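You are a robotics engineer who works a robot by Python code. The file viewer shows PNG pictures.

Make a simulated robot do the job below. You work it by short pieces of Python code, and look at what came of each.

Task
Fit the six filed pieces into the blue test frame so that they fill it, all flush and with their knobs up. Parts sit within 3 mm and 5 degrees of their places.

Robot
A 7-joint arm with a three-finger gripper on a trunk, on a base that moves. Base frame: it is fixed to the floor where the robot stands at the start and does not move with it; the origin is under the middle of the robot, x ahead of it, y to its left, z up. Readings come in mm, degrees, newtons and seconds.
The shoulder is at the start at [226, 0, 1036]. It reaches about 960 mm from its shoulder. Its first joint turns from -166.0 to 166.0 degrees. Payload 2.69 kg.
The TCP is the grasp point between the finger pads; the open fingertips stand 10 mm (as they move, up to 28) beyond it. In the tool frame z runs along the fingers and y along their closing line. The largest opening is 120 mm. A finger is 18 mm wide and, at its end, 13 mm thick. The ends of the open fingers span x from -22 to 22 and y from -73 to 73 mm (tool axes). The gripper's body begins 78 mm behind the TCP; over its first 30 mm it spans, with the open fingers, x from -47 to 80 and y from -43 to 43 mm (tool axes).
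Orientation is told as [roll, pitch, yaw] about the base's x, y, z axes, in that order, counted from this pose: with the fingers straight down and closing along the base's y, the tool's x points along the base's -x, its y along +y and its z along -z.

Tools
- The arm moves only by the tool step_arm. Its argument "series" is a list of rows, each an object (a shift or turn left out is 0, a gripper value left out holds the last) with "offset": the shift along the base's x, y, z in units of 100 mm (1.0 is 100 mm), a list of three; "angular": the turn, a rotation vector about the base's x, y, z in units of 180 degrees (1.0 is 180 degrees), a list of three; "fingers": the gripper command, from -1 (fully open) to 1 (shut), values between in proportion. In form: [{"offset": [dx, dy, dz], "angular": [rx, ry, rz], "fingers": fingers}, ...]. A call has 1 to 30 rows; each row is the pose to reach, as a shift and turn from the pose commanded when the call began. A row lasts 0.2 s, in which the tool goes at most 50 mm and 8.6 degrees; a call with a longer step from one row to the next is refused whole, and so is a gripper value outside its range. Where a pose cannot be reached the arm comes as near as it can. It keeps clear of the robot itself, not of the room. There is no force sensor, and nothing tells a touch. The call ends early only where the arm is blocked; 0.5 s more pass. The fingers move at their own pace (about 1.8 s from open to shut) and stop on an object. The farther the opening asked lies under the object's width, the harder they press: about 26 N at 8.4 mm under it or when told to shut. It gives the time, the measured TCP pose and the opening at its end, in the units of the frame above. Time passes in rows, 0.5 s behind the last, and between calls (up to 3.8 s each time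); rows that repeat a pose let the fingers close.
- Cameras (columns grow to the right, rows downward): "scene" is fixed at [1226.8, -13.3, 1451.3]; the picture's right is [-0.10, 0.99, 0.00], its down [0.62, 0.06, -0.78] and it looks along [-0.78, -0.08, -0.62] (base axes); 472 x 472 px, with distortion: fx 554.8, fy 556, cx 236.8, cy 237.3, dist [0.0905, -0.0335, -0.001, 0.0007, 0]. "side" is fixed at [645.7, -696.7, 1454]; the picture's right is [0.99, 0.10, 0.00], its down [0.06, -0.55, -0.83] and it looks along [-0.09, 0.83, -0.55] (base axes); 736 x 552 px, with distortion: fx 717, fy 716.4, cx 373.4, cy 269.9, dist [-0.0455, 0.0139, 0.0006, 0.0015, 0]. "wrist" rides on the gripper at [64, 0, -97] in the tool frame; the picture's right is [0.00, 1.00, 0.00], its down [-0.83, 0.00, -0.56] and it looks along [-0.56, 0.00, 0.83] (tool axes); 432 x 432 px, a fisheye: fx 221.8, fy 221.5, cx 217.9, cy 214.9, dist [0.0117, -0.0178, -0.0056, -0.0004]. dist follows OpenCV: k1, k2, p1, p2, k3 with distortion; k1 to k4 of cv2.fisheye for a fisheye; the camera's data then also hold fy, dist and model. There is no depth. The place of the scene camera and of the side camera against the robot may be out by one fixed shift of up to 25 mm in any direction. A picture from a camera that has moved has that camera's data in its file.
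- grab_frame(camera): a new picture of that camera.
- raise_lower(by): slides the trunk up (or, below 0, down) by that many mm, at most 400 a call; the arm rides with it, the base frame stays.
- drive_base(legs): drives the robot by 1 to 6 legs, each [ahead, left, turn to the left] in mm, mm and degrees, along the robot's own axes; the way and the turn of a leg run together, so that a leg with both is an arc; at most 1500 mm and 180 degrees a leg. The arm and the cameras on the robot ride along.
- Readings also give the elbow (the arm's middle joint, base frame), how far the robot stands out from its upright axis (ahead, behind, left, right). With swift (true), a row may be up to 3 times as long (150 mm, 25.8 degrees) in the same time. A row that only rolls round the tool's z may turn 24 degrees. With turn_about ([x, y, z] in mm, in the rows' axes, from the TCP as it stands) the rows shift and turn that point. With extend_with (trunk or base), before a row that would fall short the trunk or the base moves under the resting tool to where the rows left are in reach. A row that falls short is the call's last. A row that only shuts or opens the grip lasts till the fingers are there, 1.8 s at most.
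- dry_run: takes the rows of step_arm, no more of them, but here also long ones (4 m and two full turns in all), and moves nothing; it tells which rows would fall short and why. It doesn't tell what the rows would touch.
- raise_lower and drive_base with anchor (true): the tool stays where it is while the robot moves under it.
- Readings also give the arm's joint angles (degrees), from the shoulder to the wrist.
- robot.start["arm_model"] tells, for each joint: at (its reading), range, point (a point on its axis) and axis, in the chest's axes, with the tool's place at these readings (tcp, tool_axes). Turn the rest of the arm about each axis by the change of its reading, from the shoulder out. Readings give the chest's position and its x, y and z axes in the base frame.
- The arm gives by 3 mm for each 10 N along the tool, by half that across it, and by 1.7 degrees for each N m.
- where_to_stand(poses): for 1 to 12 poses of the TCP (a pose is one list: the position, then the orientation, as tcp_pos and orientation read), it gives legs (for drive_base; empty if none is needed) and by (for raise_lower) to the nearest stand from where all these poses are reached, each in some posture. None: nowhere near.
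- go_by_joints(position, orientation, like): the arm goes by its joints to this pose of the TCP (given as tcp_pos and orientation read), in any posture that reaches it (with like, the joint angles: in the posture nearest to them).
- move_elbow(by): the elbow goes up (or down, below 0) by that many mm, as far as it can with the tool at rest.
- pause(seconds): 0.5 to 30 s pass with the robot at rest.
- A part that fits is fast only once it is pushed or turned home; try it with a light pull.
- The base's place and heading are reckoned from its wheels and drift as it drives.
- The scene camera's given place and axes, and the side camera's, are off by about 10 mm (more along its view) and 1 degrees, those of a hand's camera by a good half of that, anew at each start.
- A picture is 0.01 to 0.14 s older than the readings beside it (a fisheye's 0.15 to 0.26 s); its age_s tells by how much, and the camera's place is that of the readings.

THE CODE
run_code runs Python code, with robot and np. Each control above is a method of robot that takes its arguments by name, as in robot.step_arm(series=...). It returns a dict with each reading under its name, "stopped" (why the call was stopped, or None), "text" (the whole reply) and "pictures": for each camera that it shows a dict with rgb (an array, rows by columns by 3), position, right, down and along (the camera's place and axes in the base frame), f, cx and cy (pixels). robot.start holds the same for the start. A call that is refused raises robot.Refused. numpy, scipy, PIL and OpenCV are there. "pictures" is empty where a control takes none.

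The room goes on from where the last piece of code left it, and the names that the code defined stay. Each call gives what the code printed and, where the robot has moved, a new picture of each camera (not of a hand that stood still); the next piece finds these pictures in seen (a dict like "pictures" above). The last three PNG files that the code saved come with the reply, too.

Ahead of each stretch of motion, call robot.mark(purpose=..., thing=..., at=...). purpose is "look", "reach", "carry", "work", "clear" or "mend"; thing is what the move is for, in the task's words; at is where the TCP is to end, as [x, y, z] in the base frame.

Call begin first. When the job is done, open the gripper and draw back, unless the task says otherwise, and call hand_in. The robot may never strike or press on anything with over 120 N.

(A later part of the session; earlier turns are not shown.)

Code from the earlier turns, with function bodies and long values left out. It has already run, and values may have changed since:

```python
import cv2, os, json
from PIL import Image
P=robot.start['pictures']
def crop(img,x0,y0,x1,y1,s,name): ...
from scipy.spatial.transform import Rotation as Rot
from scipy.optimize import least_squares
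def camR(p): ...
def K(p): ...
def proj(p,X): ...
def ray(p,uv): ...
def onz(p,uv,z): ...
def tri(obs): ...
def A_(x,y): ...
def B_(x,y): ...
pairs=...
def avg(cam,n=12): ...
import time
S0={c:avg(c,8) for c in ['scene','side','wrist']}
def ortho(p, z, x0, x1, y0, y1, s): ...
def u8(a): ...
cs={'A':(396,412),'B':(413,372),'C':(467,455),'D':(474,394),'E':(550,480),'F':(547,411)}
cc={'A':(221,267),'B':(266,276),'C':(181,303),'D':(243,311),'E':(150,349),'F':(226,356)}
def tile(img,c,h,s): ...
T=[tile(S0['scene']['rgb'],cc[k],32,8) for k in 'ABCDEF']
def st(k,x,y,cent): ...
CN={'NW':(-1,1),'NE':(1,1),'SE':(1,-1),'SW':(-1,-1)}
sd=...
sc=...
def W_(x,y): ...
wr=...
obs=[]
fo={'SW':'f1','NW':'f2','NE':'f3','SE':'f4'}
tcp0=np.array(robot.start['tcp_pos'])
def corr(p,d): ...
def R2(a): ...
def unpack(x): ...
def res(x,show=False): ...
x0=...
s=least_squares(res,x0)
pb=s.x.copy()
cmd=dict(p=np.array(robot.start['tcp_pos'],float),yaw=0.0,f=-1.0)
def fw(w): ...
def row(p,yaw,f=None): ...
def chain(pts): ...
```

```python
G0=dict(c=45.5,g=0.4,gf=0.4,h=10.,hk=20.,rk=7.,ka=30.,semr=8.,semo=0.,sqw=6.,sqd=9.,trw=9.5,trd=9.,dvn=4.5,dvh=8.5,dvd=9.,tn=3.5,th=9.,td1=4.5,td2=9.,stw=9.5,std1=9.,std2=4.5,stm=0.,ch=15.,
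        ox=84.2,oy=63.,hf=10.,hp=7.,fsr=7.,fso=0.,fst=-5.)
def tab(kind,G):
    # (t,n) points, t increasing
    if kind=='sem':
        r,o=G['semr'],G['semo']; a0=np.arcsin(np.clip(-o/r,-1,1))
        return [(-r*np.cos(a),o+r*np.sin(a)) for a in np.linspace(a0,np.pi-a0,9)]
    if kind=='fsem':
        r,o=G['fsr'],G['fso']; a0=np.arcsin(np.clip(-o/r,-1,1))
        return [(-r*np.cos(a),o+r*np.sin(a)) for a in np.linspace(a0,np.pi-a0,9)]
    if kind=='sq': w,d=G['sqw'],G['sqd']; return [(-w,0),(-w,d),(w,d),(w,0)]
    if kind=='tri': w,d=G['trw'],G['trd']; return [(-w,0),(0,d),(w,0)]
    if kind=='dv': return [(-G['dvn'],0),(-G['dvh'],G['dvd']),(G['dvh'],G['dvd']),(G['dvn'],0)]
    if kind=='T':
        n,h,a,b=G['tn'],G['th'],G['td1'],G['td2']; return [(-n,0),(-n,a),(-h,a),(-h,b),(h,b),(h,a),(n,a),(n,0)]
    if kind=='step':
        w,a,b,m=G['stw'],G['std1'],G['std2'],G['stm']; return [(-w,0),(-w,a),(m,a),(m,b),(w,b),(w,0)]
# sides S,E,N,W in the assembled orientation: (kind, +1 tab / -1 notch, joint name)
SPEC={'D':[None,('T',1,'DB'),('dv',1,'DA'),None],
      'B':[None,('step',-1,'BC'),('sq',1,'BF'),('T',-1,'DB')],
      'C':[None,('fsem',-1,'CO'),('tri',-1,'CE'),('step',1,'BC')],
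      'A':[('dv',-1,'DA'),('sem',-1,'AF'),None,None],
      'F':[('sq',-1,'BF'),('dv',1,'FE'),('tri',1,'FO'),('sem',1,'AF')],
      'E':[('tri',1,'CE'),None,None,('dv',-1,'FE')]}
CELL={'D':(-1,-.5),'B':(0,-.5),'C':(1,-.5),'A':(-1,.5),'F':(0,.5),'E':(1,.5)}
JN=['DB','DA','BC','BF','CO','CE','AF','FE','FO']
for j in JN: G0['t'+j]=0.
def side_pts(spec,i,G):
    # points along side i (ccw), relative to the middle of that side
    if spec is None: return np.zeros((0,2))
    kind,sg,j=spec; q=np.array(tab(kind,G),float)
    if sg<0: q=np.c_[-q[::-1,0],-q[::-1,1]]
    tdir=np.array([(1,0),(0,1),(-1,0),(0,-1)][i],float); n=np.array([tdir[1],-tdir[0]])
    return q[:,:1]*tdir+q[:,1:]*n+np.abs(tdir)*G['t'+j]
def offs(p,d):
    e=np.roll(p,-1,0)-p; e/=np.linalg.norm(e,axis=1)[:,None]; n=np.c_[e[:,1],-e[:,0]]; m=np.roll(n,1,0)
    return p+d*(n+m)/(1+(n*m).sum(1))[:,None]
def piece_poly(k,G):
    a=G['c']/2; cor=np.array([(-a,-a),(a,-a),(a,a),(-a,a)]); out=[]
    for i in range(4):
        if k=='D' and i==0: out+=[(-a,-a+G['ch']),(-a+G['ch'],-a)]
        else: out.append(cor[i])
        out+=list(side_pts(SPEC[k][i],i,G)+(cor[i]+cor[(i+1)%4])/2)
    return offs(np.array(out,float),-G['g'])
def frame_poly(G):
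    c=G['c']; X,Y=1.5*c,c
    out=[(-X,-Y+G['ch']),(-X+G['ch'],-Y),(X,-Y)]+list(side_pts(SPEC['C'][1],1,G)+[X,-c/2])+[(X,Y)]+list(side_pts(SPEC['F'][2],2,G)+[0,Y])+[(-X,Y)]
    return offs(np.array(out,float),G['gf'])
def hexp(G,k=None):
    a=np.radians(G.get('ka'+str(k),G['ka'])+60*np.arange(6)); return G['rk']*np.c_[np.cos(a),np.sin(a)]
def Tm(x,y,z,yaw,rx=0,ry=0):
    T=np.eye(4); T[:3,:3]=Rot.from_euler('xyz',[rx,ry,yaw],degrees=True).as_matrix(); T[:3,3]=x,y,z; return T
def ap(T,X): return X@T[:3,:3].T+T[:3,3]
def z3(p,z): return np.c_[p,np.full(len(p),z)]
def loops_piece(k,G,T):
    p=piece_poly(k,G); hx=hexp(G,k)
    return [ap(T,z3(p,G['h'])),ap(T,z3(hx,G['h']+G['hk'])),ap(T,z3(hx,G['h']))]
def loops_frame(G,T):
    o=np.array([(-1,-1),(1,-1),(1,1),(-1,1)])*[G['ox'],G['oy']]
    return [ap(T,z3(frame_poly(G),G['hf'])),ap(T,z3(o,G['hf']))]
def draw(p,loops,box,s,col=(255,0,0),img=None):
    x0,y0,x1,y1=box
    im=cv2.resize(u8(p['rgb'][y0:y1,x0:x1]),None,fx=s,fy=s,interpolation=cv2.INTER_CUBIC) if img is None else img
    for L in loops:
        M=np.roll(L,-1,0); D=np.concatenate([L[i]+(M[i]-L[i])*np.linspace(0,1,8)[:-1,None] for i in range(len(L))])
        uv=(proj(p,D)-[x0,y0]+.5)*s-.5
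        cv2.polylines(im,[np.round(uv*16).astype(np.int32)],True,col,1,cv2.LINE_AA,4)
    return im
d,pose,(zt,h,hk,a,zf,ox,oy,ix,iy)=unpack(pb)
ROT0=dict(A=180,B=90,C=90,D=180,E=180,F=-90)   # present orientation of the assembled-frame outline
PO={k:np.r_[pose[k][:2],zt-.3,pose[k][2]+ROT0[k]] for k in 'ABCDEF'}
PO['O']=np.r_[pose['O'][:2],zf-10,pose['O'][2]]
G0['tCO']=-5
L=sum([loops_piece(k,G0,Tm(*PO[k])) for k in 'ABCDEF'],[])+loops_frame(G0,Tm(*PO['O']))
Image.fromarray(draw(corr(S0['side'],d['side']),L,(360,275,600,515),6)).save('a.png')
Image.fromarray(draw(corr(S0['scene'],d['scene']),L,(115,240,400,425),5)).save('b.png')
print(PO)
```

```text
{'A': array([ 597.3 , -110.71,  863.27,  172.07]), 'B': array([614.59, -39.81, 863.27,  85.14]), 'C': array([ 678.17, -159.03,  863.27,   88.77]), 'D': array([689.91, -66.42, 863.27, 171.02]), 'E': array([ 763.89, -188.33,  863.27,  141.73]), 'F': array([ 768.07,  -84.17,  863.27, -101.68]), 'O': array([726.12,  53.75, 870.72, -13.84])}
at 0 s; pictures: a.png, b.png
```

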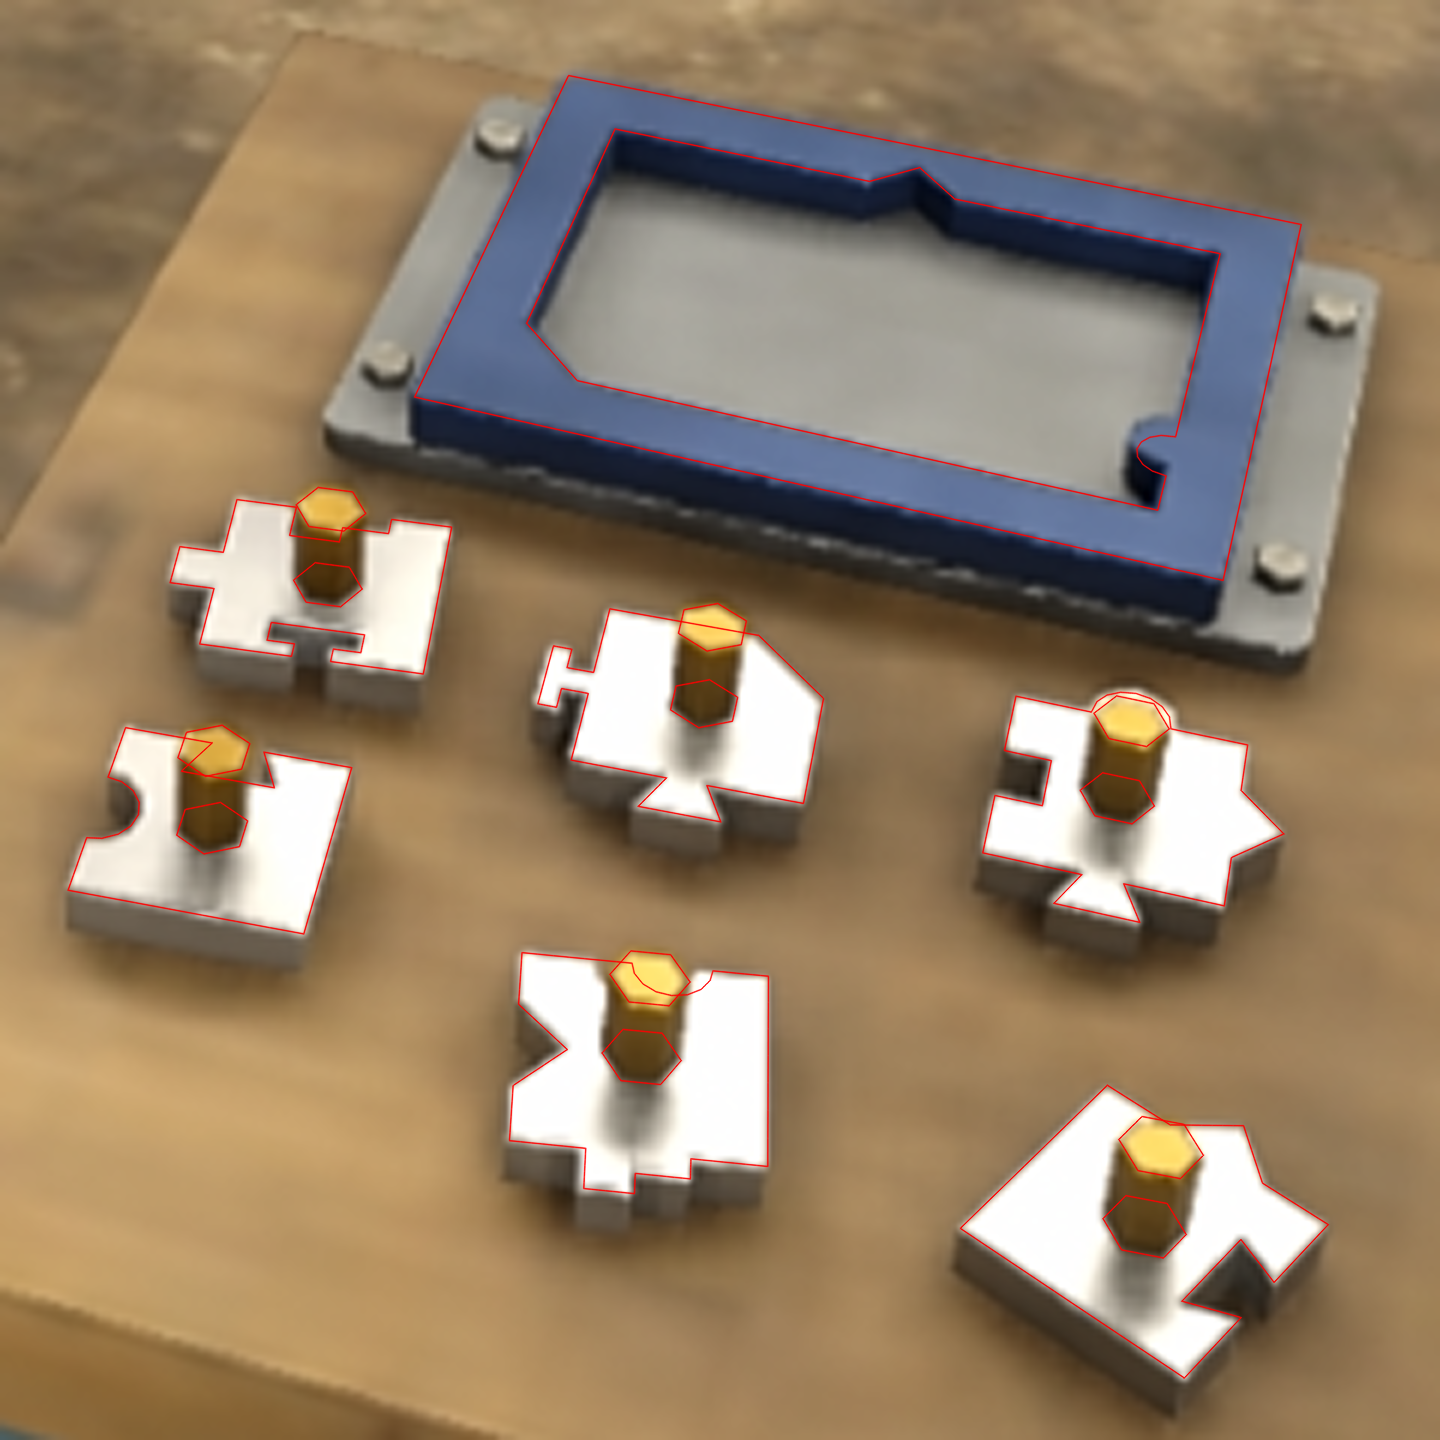

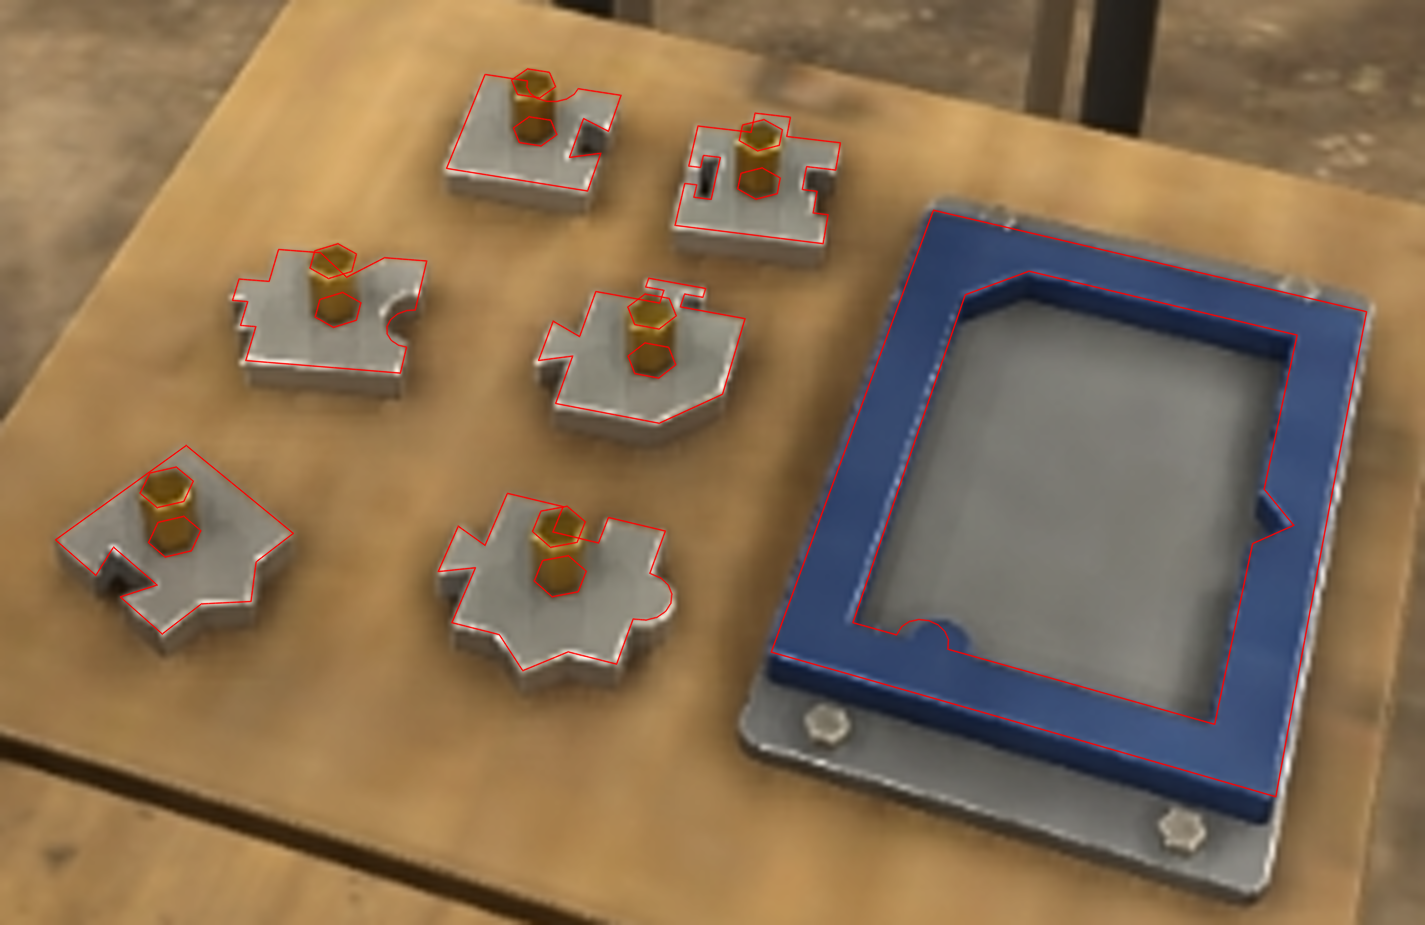

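```python
G0['tCO']=0; G0['fsr']=8.
from scipy.interpolate import CubicSpline, PchipInterpolator
LOG=[]; last=None
def ease(n,a=.3):
    t=np.linspace(0,1,2001); v=np.minimum(1,np.minimum(t,1-t)/a); s=np.cumsum(v); s=(s-s[0])/(s[-1]-s[0])
    return np.interp(np.arange(1,n+1)/n,t,s)
def bez(ps,n=400):
    ps=np.array(ps,float); t=np.linspace(0,1,n)[:,None,None]; q=np.repeat(ps[None],n,0)
    while q.shape[1]>1: q=q[:,:-1]*(1-t)+q[:,1:]*t
    return q[:,0]
def run(rows,p,yaw,f):
    global last
    r=robot.step_arm(series=rows); last=r
    cmd['p']=np.array(p,float); cmd['yaw']=float(yaw); cmd['f']=f
    print('cmd',cmd['p'].round(2),round(yaw,2),'| tcp',r['tcp_pos'],r['orientation'],'w',r['width'],'stop',r['stopped'],'t',r['clock'],'chest',r['chest position'],r['robot x, y, heading'])
    LOG.append((cmd['p'].copy(),yaw,f,{k:v for k,v in r.items() if k!='pictures'}))
    return r
def plan(curve,vmax=40,wmax=8.3,nmin=2,a=.25):
    # curve: dense (x,y,z,yaw) samples
    dl=np.maximum(np.linalg.norm(np.diff(curve[:,:3],axis=0),axis=1)/vmax,np.abs(np.diff(curve[:,3]))/wmax)
    S=np.r_[0,np.cumsum(dl+1e-9)]
    for n in range(max(nmin,int(S[-1])),60):
        s=ease(n,min(a,2.5/n))*S[-1]; Q=np.stack([np.interp(s,S,curve[:,i]) for i in range(4)],1)
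        D=np.diff(np.vstack([curve[0],Q]),axis=0)
        if np.linalg.norm(D[:,:3],axis=1).max()<=vmax*1.02 and np.abs(D[:,3]).max()<=8.5: return Q
def go(p,yaw=None,w=None,via=(),vmax=40,nmin=2):
    yaw=cmd['yaw'] if yaw is None else yaw
    c=bez([np.r_[cmd['p'],cmd['yaw']]]+[np.array(v,float) for v in via]+[np.r_[p,yaw]])
    Q=plan(c,vmax,nmin=nmin); f=cmd['f'] if w is None else fw(w)
    return run([row(q[:3],q[3],f) for q in Q],p,yaw,f)
VIEWS=[]
def snap(tag,n=(2,2,6)):
    v=dict(tag=tag,tcp=np.array(last['tcp_pos']),ori=np.array(last['orientation']),w=last['width'],cmd=dict(cmd))
    for c,m in zip(['scene','side','wrist'],n): v[c]=avg(c,m)
    VIEWS.append(v); return v
robot.mark(purpose='reach',thing='filed piece with the chamfered corner',at=[690,-66,904])
go((682,-70,995),21.,w=30,via=[(600,-130,1110,14)])
v=snap('D_in1')
crop(u8(v['wrist']['rgb']),0,0,432,432,3,'a.png')
print(last['text'])
```

```text
cmd [682. -70. 995.] 21.0 | tcp [684.2, -71.5, 995.8] [-0.2, 0.2, 21.0] w 29.4 stop None t 2.9 chest [126.8, -0.4, 1034.4] [-3.2, -2.0, -0.0]
clock: 2.9
tcp_pos: [684.2, -71.5, 995.8]
orientation: [-0.2, 0.2, 21.0]
width: 29.4
joint angles: [-45.2, 104.4, 72.0, 103.1, -108.8, -103.4, -83.5]
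elbow: [491.5, 222.9, 1134.5]
joints allow a turn about the tool's z of: [250.0, -90.0]
trunk travel left (down, up): [-613.0, 0.0]
robot x, y, heading: [-3.2, -2.0, -0.0]
stands out: [734.0, 306.0, 306.0, 306.0]
chest position: [126.8, -0.4, 1034.4]
chest axes: [[1.0, 0.0, 0.0], [0.0, 1.0, -0.0001], [0.0, 0.0001, 1.0]]
at 3 s; pictures: scene, wrist, side, a.png
```

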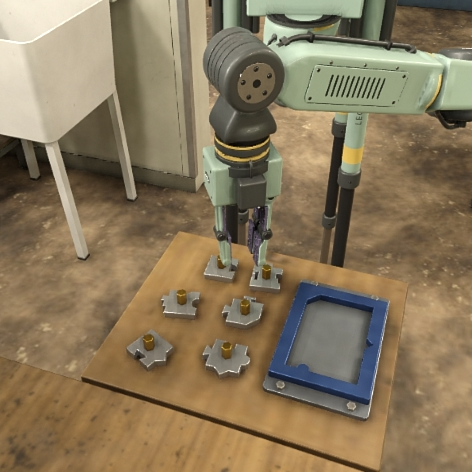

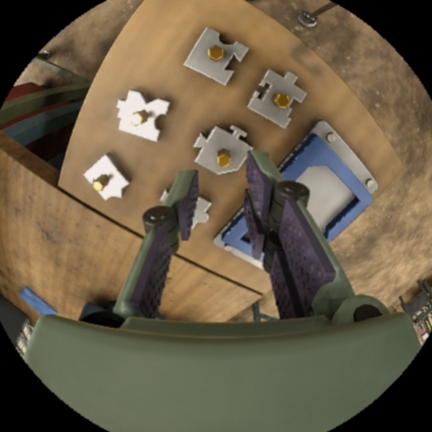

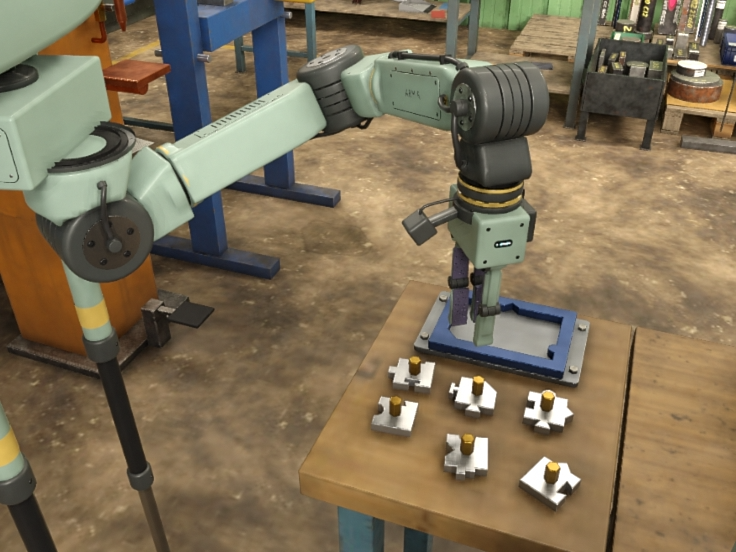

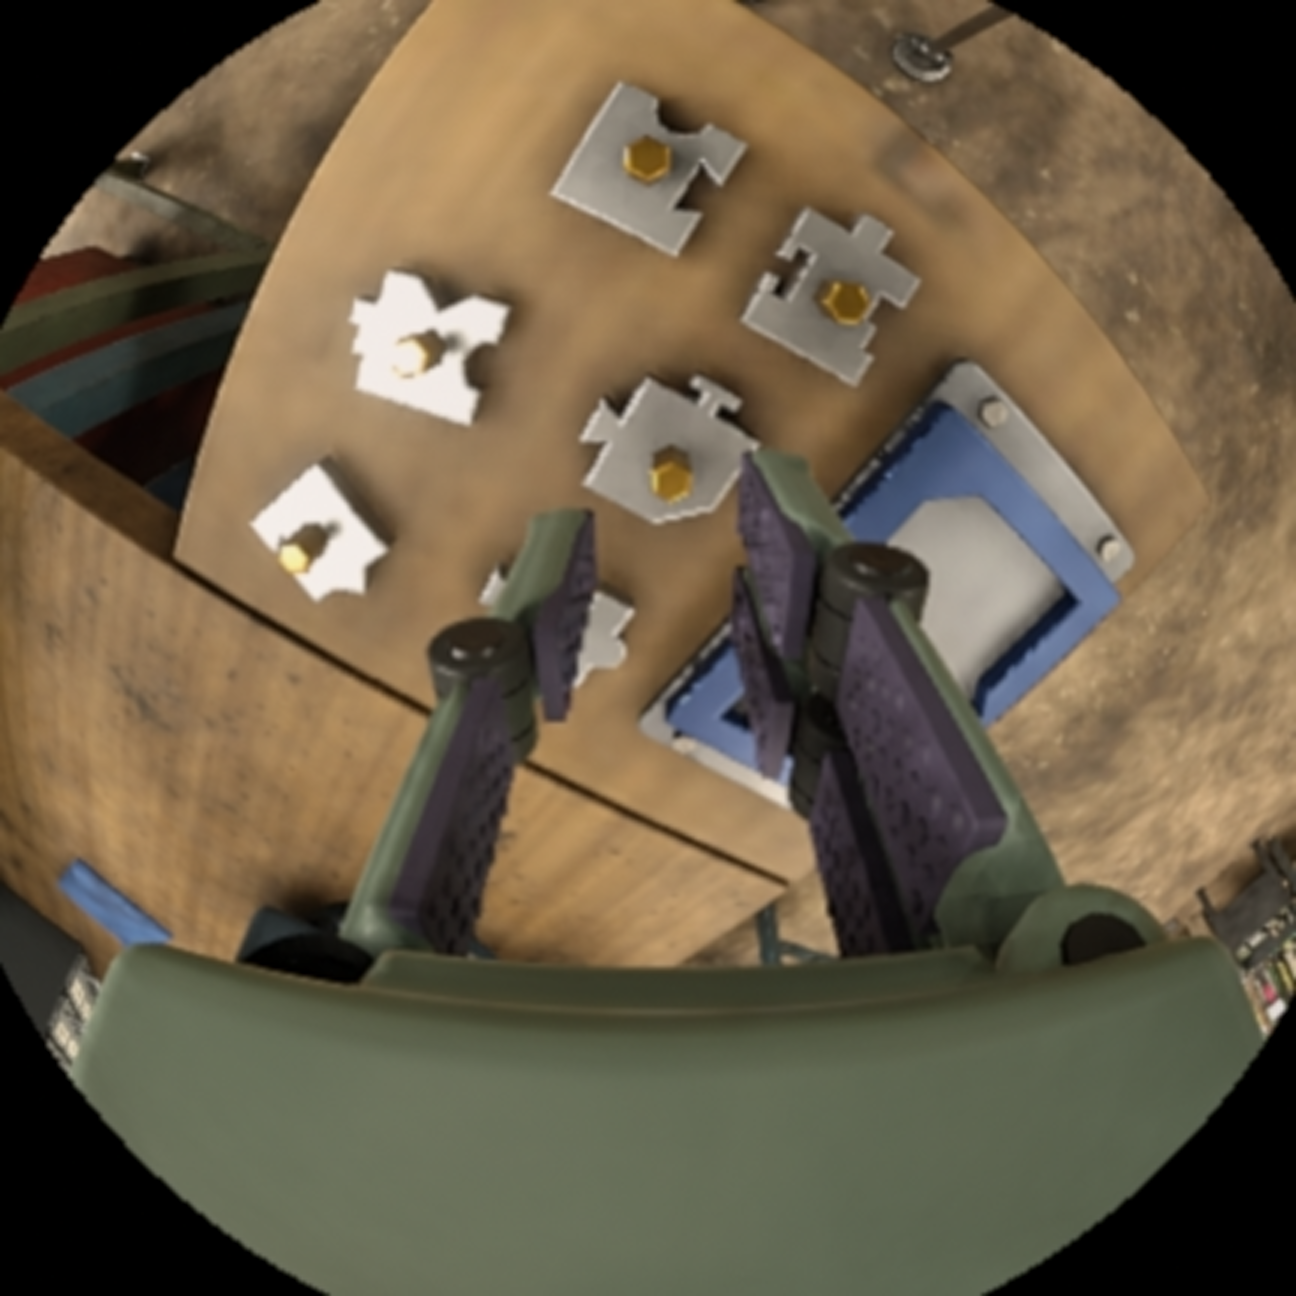

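```python
print(last['pictures'].keys())
for q in [last['pictures'].get('wrist'),v['wrist'],robot.grab_frame(camera='wrist')['pictures']['wrist'],seen['wrist']]:
    if q is not None: print(q['position'],np.array2string(camR(q),precision=4).replace('\n',''),q['age_s'])
print(open('now.json').read()[:1500] if False else '')
def toolT(tcp,ori):
    T=np.eye(4); T[:3,:3]=Rot.from_euler('xyz',ori,degrees=True).as_matrix()@np.diag([-1,1,-1.]); T[:3,3]=tcp; return T
for tcp,ori,q in [(robot.start['tcp_pos'],[0,0,0],P['wrist']),(v['tcp'],v['ori'],v['wrist']),(v['tcp'],v['ori'],last['pictures']['wrist'])]:
    T=toolT(tcp,ori); print(ap(np.linalg.inv(T),q['position']),np.array2string(camR(q)@T[:3,:3],precision=4).replace('\n',''))
L=sum([loops_piece(k,G0,Tm(*PO[k])) for k in 'ABCDEF'],[])+loops_frame(G0,Tm(*PO['O']))
Image.fromarray(draw(v['wrist'],L,(70,10,390,280),4)).save('a.png')
```

```text
dict_keys([])
[ 623.9  -93.7 1093.8] [[-0.3628  0.9319 -0.0041] [ 0.7756  0.3043  0.5531] [ 0.5166  0.1975 -0.8331]] 0.178
[ 623.9  -93.7 1093.8] [[-0.3628  0.9319 -0.0041] [ 0.7756  0.3043  0.5531] [ 0.5166  0.1975 -0.8331]] 0.178
[ 623.9  -93.7 1093.8] [[-0.3628  0.9319 -0.0041] [ 0.7756  0.3043  0.5531] [ 0.5166  0.1975 -0.8331]] 0.178

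Traceback (most recent call last):
  File "code10", line 8, in <module>
    for tcp,ori,q in [(robot.start['tcp_pos'],[0,0,0],P['wrist']),(v['tcp'],v['ori'],v['wrist']),(v['tcp'],v['ori'],last['pictures']['wrist'])]:
                                                                                                                    ~~~~~~~~~~~~~~~~^^^^^^^^^
KeyError: 'wrist'
at 3 s; pictures: none, as the robot has not moved
```

```python
for tcp,ori,q in [(robot.start['tcp_pos'],[0,0,0],P['wrist']),(v['tcp'],v['ori'],v['wrist'])]:
    T=toolT(tcp,ori); print(ap(np.linalg.inv(T),q['position']),np.array2string(camR(q)@T[:3,:3],precision=4).replace('\n',''))
L=sum([loops_piece(k,G0,Tm(*PO[k])) for k in 'ABCDEF'],[])+loops_frame(G0,Tm(*PO['O']))
Image.fromarray(draw(v['wrist'],L,(70,10,390,280),4)).save('a.png')
```

```text
[ 63.8   0.  -97.4] [[ 0.0033  1.     -0.0003] [-0.8318  0.0026 -0.5551] [-0.5551  0.0021  0.8318]]
[ 64.59   0.54 -97.78] [[ 0.0047  1.      0.0006] [-0.8312  0.0043 -0.556 ] [-0.556   0.0021  0.8312]]
at 3 s; pictures: a.png
```

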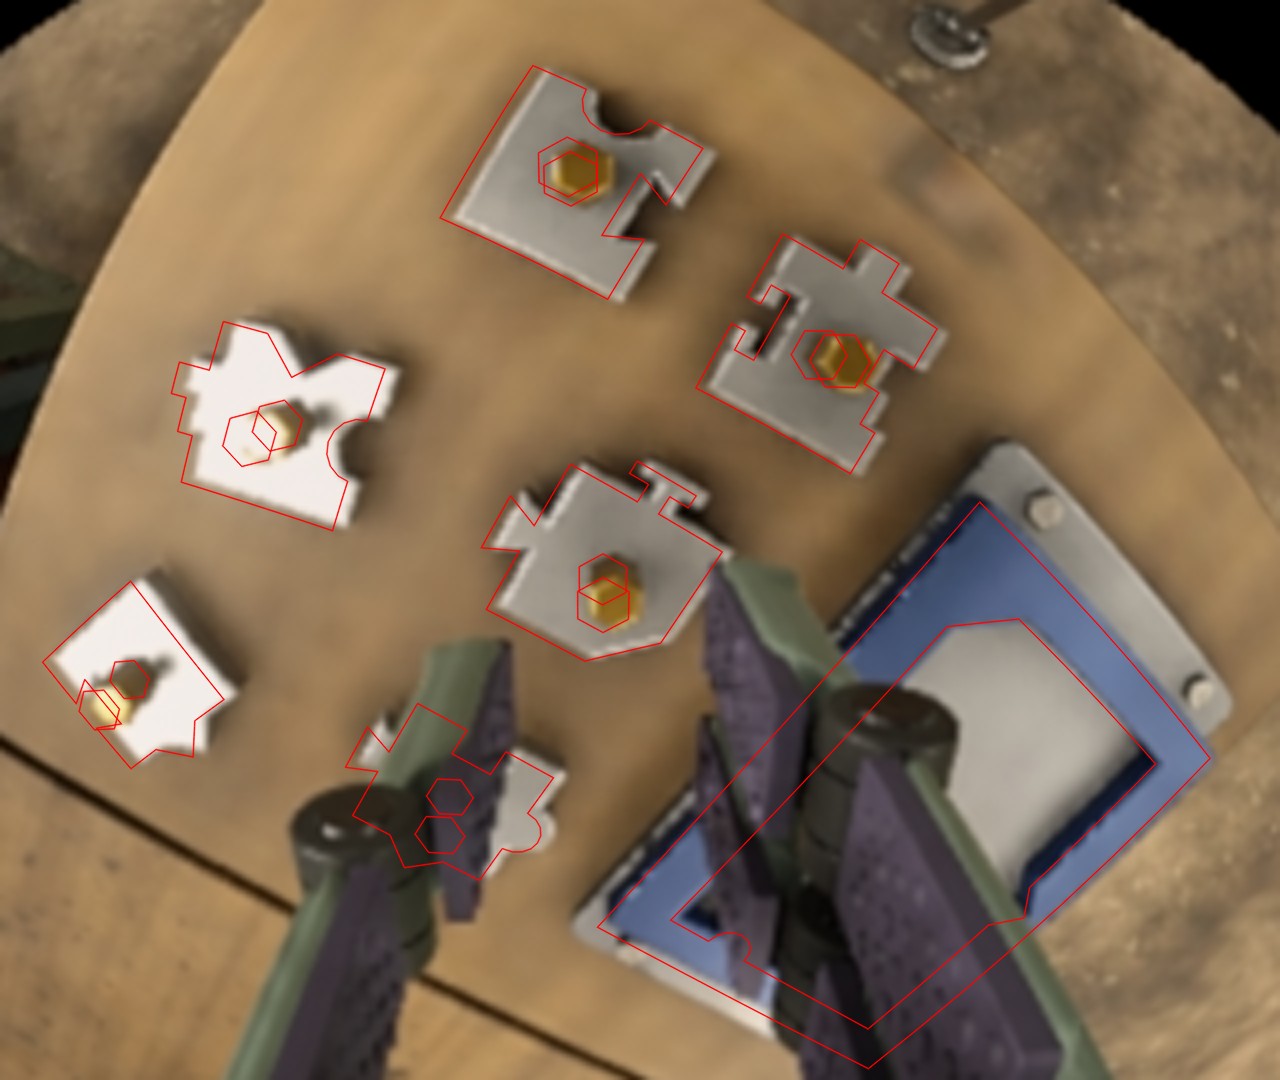

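```python
src = r'''
from scipy.ndimage import map_coordinates, gaussian_filter1d
import scipy.sparse as sp
# nominal hand camera in the tool frame
_T0=toolT(robot.start['tcp_pos'],[0,0,0]); HCp=ap(np.linalg.inv(_T0),P['wrist']['position']); HCR=camR(P['wrist'])@_T0[:3,:3]
def tool_from_cam(q):
    T=np.eye(4); T[:3,:3]=camR(q).T@HCR; T[:3,3]=q['position']-T[:3,:3]@HCp; return T
def pose6(T,tool=False):
    R=T[:3,:3]@np.diag([-1,1,-1.]) if tool else T[:3,:3]
    return np.r_[T[:3,3],Rot.from_matrix(R).as_euler('xyz',degrees=True)]
FL=np.diag([-1,1,-1.,1])
X={}; PRI={}
def par(n,v,s,m=None):
    X[n]=float(v); PRI[n]=(float(v if m is None else m),s)
class GG:
    def __init__(s,X,used=None): s.X=X; s.u=used
    def __getitem__(s,k):
        if s.u is not None: s.u.add(k)
        return s.X[k]
    def get(s,k,d=None): return s[k] if k in s.X else d
def vec(G,n,m=6): return np.array([G[n+str(i)] for i in range(m)])
def dT(d):
    T=np.eye(4); T[:3,:3]=Rot.from_rotvec(np.radians(d[3:])).as_matrix(); T[:3,3]=d[:3]; return T
def toolpose(G,v):
    T=v['T'].copy(); d=vec(G,'v_'+v['tag']+'_'); T[:3,:3]=Rot.from_rotvec(np.radians(d[3:])).as_matrix()@T[:3,:3]; T[:3,3]+=d[:3]; return T
def camera(G,v,c):
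    if c!='wrist': return corr(v[c],vec(G,c))
    T=toolpose(G,v); d=vec(G,'wrist'); q=dict(v[c])
    R=HCR@Rot.from_rotvec(np.radians(d[3:])).as_matrix().T@T[:3,:3].T
    q['position']=ap(T,HCp+d[:3]); q['right'],q['down'],q['along']=R
    q['f']=v[c]['f']*(1+G['wf']); q['fy']=v[c]['fy']*(1+G['wf'])
    return q
def objT(G,v,k):
    if k=='O': return Tm(G['Ox'],G['Oy'],G['zt']+G['hp'],G['Oa'])
    kind,n=v['state'][k]
    if kind=='t': return Tm(G[n+'x'],G[n+'y'],G['zt'],G[n+'a'])
    if kind=='f': return objT(G,v,'O')@Tm(G[n+'x'],G[n+'y'],G[n+'z'],G[n+'a'])
    if kind=='h': return toolpose(G,v)@FL@Tm(G[n+'x'],G[n+'y'],G[n+'z'],G[n+'a'],G[n+'r'],G[n+'p'])
def prisms(G,k):
    # name -> (polygon ccw with matter on its left, z0, z1)
    if k=='O':
        o=np.array([(-1,-1),(1,-1),(1,1),(-1,1)])*[G['ox'],G['oy']]
        return {'in':(frame_poly(G)[::-1],0,G['hf']),'out':(o,0,G['hf'])}
    return {'body':(piece_poly(k,G),0,G['h']),'knob':(hexp(G,k),G['h'],G['h']+G['hk'])}
def inpoly(q,p):
    a=p[None]; b=np.roll(p,-1,0)[None]; x=q[:,None,0]; y=q[:,None,1]
    c=((a[...,1]>y)!=(b[...,1]>y))&(x<(b[...,0]-a[...,0])*(y-a[...,1])/(b[...,1]-a[...,1]+1e-12)+a[...,0])
    return c.sum(1)%2==1
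def hit_sides(o,d,p,z0,z1):
    e=np.roll(p,-1,0)-p; w=p-o[:2]
    den=d[:,None,0]*e[None,:,1]-d[:,None,1]*e[None,:,0]; den=np.where(np.abs(den)<1e-12,1e-12,den)
    t=(w[:,0]*e[:,1]-w[:,1]*e[:,0])[None]/den; s=(w[None,:,0]*d[:,None,1]-w[None,:,1]*d[:,None,0])/den
    z=o[2]+t*d[:,2:3]
    return np.where((s>=0)&(s<=1)&(z>=z0)&(z<=z1)&(t>0),t,np.inf).min(1)
def hit_box(o,d,lo,hi):
    dd=np.where(np.abs(d)<1e-12,1e-12,d); a=(np.array(lo)-o)/dd; b=(np.array(hi)-o)/dd
    t0=np.minimum(a,b).max(1); t1=np.maximum(a,b).min(1)
    return np.where((t0<t1)&(t0>0),t0,np.inf)
def tipz(w): return np.interp(w,[0,30,60,90,120],[TIP,TIP,TIP-2,TIP-8,10])
TIP=28.
def grip_boxes(w,c,m=1.2):
    z=tipz(w); h=w/2; B=[]
    for x0,x1,s in [(-9,9,-1),(-22,22,1)]:
        ys=sorted([s*h,s*(h+13)]); B.append(((x0-m,ys[0]-m,z-48),(x1+m,ys[1]+m,z+m)))
        ys=sorted([s*(h+3),s*(h+21)]); B.append(((x0-3-m,ys[0]-m,z-55),(x1+3+m,ys[1]+m,z-33)))
        ys=sorted([s*min(h,12),s*max(h+17,34)]); B.append(((x0-m,ys[0]-m,-85),(x1+m,ys[1]+m,z-45)))
    if c!='wrist': B+=[((-60,-48,-240),(50,48,-74)),((40,-25,-140),(100,25,-76))]
    else: B+=[((-50,-46,-200),(42,46,-76))]
    return B
OID={k:10*(i+1) for i,k in enumerate('ABCDEFO')}
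def cast(G,v,c,cam,uv):
    D=ray(cam,uv); best=np.full(len(D),np.inf); ids=np.zeros(len(D),int); C=cam['position']
    for k in list(v['state'])+['O']:
        Ti=np.linalg.inv(objT(G,v,k)); o=ap(Ti,C); d=D@Ti[:3,:3].T
        cen=np.array([0,0,12.])-o; near=np.linalg.norm(np.cross(d,cen),axis=1)<(112 if k=='O' else 42)
        I=np.where(near)[0]
        if not len(I): continue
        d=d[I]; pr=prisms(G,k); H=[]
        if k=='O':
            t=(pr['in'][2]-o[2])/d[:,2]; q=o[:2]+t[:,None]*d[:,:2]
            H.append((np.where(inpoly(q,pr['out'][0])&~inpoly(q,pr['in'][0]),t,np.inf),0))
            H.append((hit_sides(o,d,*pr['in']),1)); H.append((hit_sides(o,d,*pr['out']),1))
        else:
            for j,n in enumerate(['body','knob']):
                t=(pr[n][2]-o[2])/d[:,2]; q=o[:2]+t[:,None]*d[:,:2]
                H.append((np.where(inpoly(q,pr[n][0]),t,np.inf),2*j)); H.append((hit_sides(o,d,*pr[n]),2*j+1))
        for t,j in H:
            b=(t<best[I])&(t>0); best[I[b]]=t[b]; ids[I[b]]=OID[k]+j
    Ti=np.linalg.inv(toolpose(G,v)); o=ap(Ti,C); d=D@Ti[:3,:3].T
    for lo,hi in grip_boxes(v['w'],c):
        t=hit_box(o,d,lo,hi); b=t<best; best[b]=t[b]; ids[b]=999
    if c=='wrist':
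        ids[(np.hypot(uv[:,0]-cam['cx'],uv[:,1]-cam['cy'])>222)|(uv[:,1]>308)]=999
    H,W=cam['rgb'].shape[:2]; ids[(uv[:,0]<2)|(uv[:,1]<2)|(uv[:,0]>W-3)|(uv[:,1]>H-3)]=999
    return ids
def spts(G,k,S):
    # S: prism name -> (seg, frac, level)
    pr=prisms(G,k); out=[]
    for n,(seg,fr,lv) in S.items():
        p,z0,z1=pr[n]; q=p[seg]+(p[(seg+1)%len(p)]-p[seg])*fr[:,None]
        out.append(np.c_[q,z0+(z1-z0)*lv])
    return np.vstack(out)
def measure(v,c,k,rng=1.5,iso=1.8,step=1.5):
    G=GG(X); cam=camera(G,v,c); T=objT(G,v,k); pr=prisms(G,k); img=v[c]['rgb']
    out={}; M=[];N=[];CL=[];WT=[]
    for n,(p,z0,z1) in pr.items():
        seg=[];fr=[];lv=[];vert=[]
        for l in (1,0):
            uv=proj(cam,ap(T,z3(p,z0+(z1-z0)*l))); Ls=np.linalg.norm(np.roll(uv,-1,0)-uv,axis=1)
            for i,Lx in enumerate(Ls):
                if Lx>2000: continue
                m=int(max(1,(Lx-2.4)/step+1)); f=np.array([.5]) if m==1 else np.linspace(1.2/Lx,1-1.2/Lx,m)
                seg+=[i]*m; fr+=list(f); lv+=[l]*m; vert+=[0]*m
        if n=='knob':
            for i in range(6):
                for l in np.linspace(.15,.85,7): seg.append(i); fr.append(0); lv.append(l); vert.append(1)
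        seg=np.array(seg);fr=np.array(fr,float);lv=np.array(lv,float);vert=np.array(vert)
        Xw=ap(T,spts(G,k,{n:(seg,fr,lv)})); X2=ap(T,spts(G,k,{n:(seg,fr+.01*(1-vert),lv+.01*vert)}))
        uv=proj(cam,Xw); t=proj(cam,X2)-uv; t/=np.linalg.norm(t,axis=1)[:,None]+1e-12; nr=np.c_[t[:,1],-t[:,0]]
        of=np.array([-iso,-iso*.6,-.3,.3,iso*.6,iso])
        ids=cast(G,v,c,cam,(uv[:,None]+of[None,:,None]*nr[:,None]).reshape(-1,2)).reshape(-1,6)
        own=OID[k]+(2 if n=='knob' else 0)+np.where(lv==1,0,1)
        ok=(ids[:,:3]==ids[:,:1]).all(1)&(ids[:,3:]==ids[:,3:4]).all(1)&(ids[:,0]!=ids[:,3])&((ids[:,0]==own)|(ids[:,3]==own))&(ids!=999).all(1)
        flip=ids[:,3]==own; nr[flip]*=-1; oth=np.where(flip,ids[:,0],ids[:,3])
        ok&=~((lv<1)&(oth==own-1))
        I=np.where(ok)[0]
        if not len(I): continue
        s=np.arange(-(rng+1.5),rng+1.51,.25); pro=0
        for a in (-.6,0,.6):
            q=uv[I,None]+s[None,:,None]*nr[I,None]+a*t[I,None]
            pro=pro+cv2.remap(img.astype(np.float32),q[...,0].astype(np.float32),q[...,1].astype(np.float32),cv2.INTER_CUBIC)/3
        g=gaussian_filter1d(pro,1.5,axis=1,order=1)*4
        lo=np.argmin(np.abs(s+max(iso,rng))); hi=np.argmin(np.abs(s-max(iso,rng)))
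        dc=pro[:,hi]-pro[:,lo]; con=np.linalg.norm(dc,axis=1); gm=(g*dc[:,None]).sum(2)/(con[:,None]+1e-9)
        inn=np.abs(s)<=rng+.01; j=np.argmax(np.where(inn[None],gm,-1e9),1); r=np.arange(len(I))
        a,b,cc_=gm[r,j-1],gm[r,j],gm[r,j+1]; good=(b>=a)&(b>=cc_)&(con>22)&(b>9)
        off=s[j]+.25*.5*(a-cc_)/np.minimum(a-2*b+cc_,-1e-6)
        I=I[good]; off=off[good]; con=con[good]
        if not len(I): continue
        out[n]=(seg[I],fr[I],lv[I]); M.append(uv[I]+off[:,None]*nr[I]); N.append(nr[I]); WT.append(np.clip(con/70,.35,1))
        pre={'body':'p','knob':'k','in':'f','out':'f'}[n]
        CL+=[pre+('v' if vert[i] else 'b' if lv[i]==0 else 'c' if oth[i]==own[i]+1 else 's') for i in I]
    if not M: return None
    CL=np.array(CL)
    for cl in set(CL):
        if 'b_'+c+cl not in X: par('b_'+c+cl,0,.15)
    WT=np.concatenate(WT)*np.array([{'pb':.5,'kb':.5,'kc':.4,'ks':.6,'fc':.7}.get(q,1) for q in CL])
    return dict(v=v,c=c,k=k,S=out,m=np.vstack(M),n=np.vstack(N),cl=CL,ucl={q:CL==q for q in set(CL)},w=WT)
def gres(G,o):
    uv=proj(camera(G,o['v'],o['c']),ap(objT(G,o['v'],o['k']),spts(G,o['k'],o['S'])))
    r=((uv-o['m'])*o['n']).sum(1)
    for q,m in o['ucl'].items(): r[m]+=G['b_'+o['c']+q]
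    return r
SIG=.55
def solve(OB,free,it=3,rob=.35,cov=False):
    names=[n for n in X if free(n)]; ix={n:i for i,n in enumerate(names)}
    for _ in range(it):
        H=np.zeros((len(names),)*2); b=np.zeros(len(names))
        for o in OB:
            u=set(); r=gres(GG(X,u),o); u=[n for n in u if n in ix]; o['r']=r
            if not u: continue
            J=np.zeros((len(r),len(u)))
            for j,n in enumerate(u):
                x=X[n]; e=1e-5 if n=='wf' else 1e-3; X[n]=x+e; J[:,j]=(gres(GG(X),o)-r)/e; X[n]=x
            w=o['w']**2/(1+(r/rob)**2)/SIG**2; I=[ix[n] for n in u]
            H[np.ix_(I,I)]+=J.T@(J*w[:,None]); b[I]+=J.T@(w*r)
        for n,i in ix.items():
            m,s=PRI[n]; H[i,i]+=1/s**2; b[i]+=(X[n]-m)/s**2
        dx=-np.linalg.solve(H,b)
        for n,i in ix.items(): X[n]+=dx[i]
    for o in OB: o['r']=gres(GG(X),o)
    return dict(zip(names,np.sqrt(np.diag(np.linalg.inv(H)))))
def addview(v,state,sp_=.3,sa=.08):
    v['T']=tool_from_cam(v['wrist']); v['state']=dict(state)
    for i in range(6): par('v_%s_%d'%(v['tag'],i),0,sp_ if i<3 else sa)
def meas_view(v,cams=('scene','side','wrist'),ks=None,**kw):
    return [o for c in cams for k in (ks or list(v['state'])+['O']) for o in [measure(v,c,k,**kw)] if o is not None]
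def show(v,c,box,s,OB=None,ks=None,lines=True):
    G=GG(X); cam=camera(G,v,c); L=[]
    for k in ks or list(v['state'])+['O']:
        T=objT(G,v,k); L+=loops_frame(G,T) if k=='O' else loops_piece(k,G,T)[:2]
    im=draw(cam,L if lines else [],box,s)
    for o in OB or []:
        if o['v'] is v and o['c']==c:
            for q in (o['m']-box[:2]+.5)*s-.5: cv2.circle(im,tuple(np.round(q*16).astype(int).tolist()),20,(0,255,0),-1,cv2.LINE_AA,4)
    return im
def pp(names,sd=None): print('  '.join('%s=%.2f'%(n,X[n])+('(%.2f)'%sd[n] if sd and n in sd else '') for n in names))
def stats(OB):
    for c in ['scene','side','wrist']:
        r=[o['r'] for o in OB if o['c']==c]
        if r: r=np.concatenate(r); print(c,len(r),'mad %.3f'%(1.48*np.median(np.abs(r))),end='; ')
    print()
'''
open('fitlib.py','w').write(src); exec(src)
for n,val in G0.items(): par(n,val,1.0)
PRI['g']=(.4,.3); PRI['gf']=(.4,.3); PRI['ka']=(30,.01); PRI['c']=(45.5,1.5)
for j in JN: PRI['t'+j]=(0,.3)
par('zt',863.4,6); par('wf',0,.002); par('hp',7,2)
for c in ['scene','side']:
    for i in range(6): par(c+str(i),d[c][i],15 if i<3 else .8,0)
for i in range(6): par('wrist'+str(i),0,4 if i<3 else .6,0)
for k in 'ABCDEF':
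    par(k+'0x',PO[k][0],20); par(k+'0y',PO[k][1],20); par(k+'0a',PO[k][3],10)
par('Ox',PO['O'][0],20); par('Oy',PO['O'][1],20); par('Oa',PO['O'][3],10)
STATE={k:('t',k+'0') for k in 'ABCDEF'}
v0=dict(tag='start',w=120.,**S0); VIEWS.insert(0,v0); v1=VIEWS[1]
for q in VIEWS: addview(q,STATE)
for q in [ray(v1['wrist'],[(248,151.3)])[0],ray(v1['wrist'],[(198,169.8)])[0]]:
    dd=v1['T'][:3,:3].T@q
    print([ (HCp+dd*(x-HCp[0])/dd[0]).round(1) for x in (22,9)])
t=time.time()
OB=meas_view(v0,('scene','side'))
ispose=lambda n: n[1:] in ('0x','0y','0a') or n in('Ox','Oy','Oa','zt','hp')
iscam=lambda n: n[:-1] in ('scene','side','wrist')
sd_=solve(OB,lambda n: ispose(n) or iscam(n) or n in G0 or n.startswith('b_')); stats(OB); print(time.time()-t)
pp(G0,sd_)
Image.fromarray(show(v0,'side',(360,275,600,515),6,OB,lines=False)).save('a.png')
Image.fromarray(show(v0,'scene',(115,240,400,425),5,OB,lines=False)).save('b.png')
```

```text
[array([22. , 19.2, 38. ]), array([ 9. , 25.2, 80.1])]
[array([22. , -9.8,  5.8]), array([  9. , -12.8,  37.9])]
scene 1093 mad 0.198; side 1425 mad 0.249; 
2.525019645690918
c=44.99(0.35)  g=0.31(0.10)  gf=0.34(0.18)  h=9.88(0.43)  hk=19.60(0.33)  rk=6.93(0.13)  ka=30.00(0.01)  semr=8.62(0.45)  semo=0.11(0.58)  sqw=6.06(0.28)  sqd=8.87(0.26)  trw=9.64(0.32)  trd=8.84(0.33)  dvn=4.49(0.31)  dvh=9.28(0.32)  dvd=8.98(0.15)  tn=3.31(0.28)  th=8.97(0.31)  td1=4.42(0.33)  td2=9.12(0.21)  stw=9.79(0.24)  std1=8.79(0.39)  std2=4.55(0.32)  stm=-0.28(0.48)  ch=15.63(0.29)  ox=84.05(0.62)  oy=63.22(0.48)  hf=11.35(0.23)  hp=6.55(0.49)  fsr=8.46(0.43)  fso=0.09(0.57)  fst=-5.00(1.00)  tDB=0.06(0.20)  tDA=0.04(0.23)  tBC=0.05(0.20)  tBF=-0.01(0.22)  tCO=0.08(0.22)  tCE=0.11(0.19)  tAF=-0.02(0.24)  tFE=-0.01(0.17)  tFO=-0.01(0.19)
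at 3 s; pictures: a.png, b.png
```

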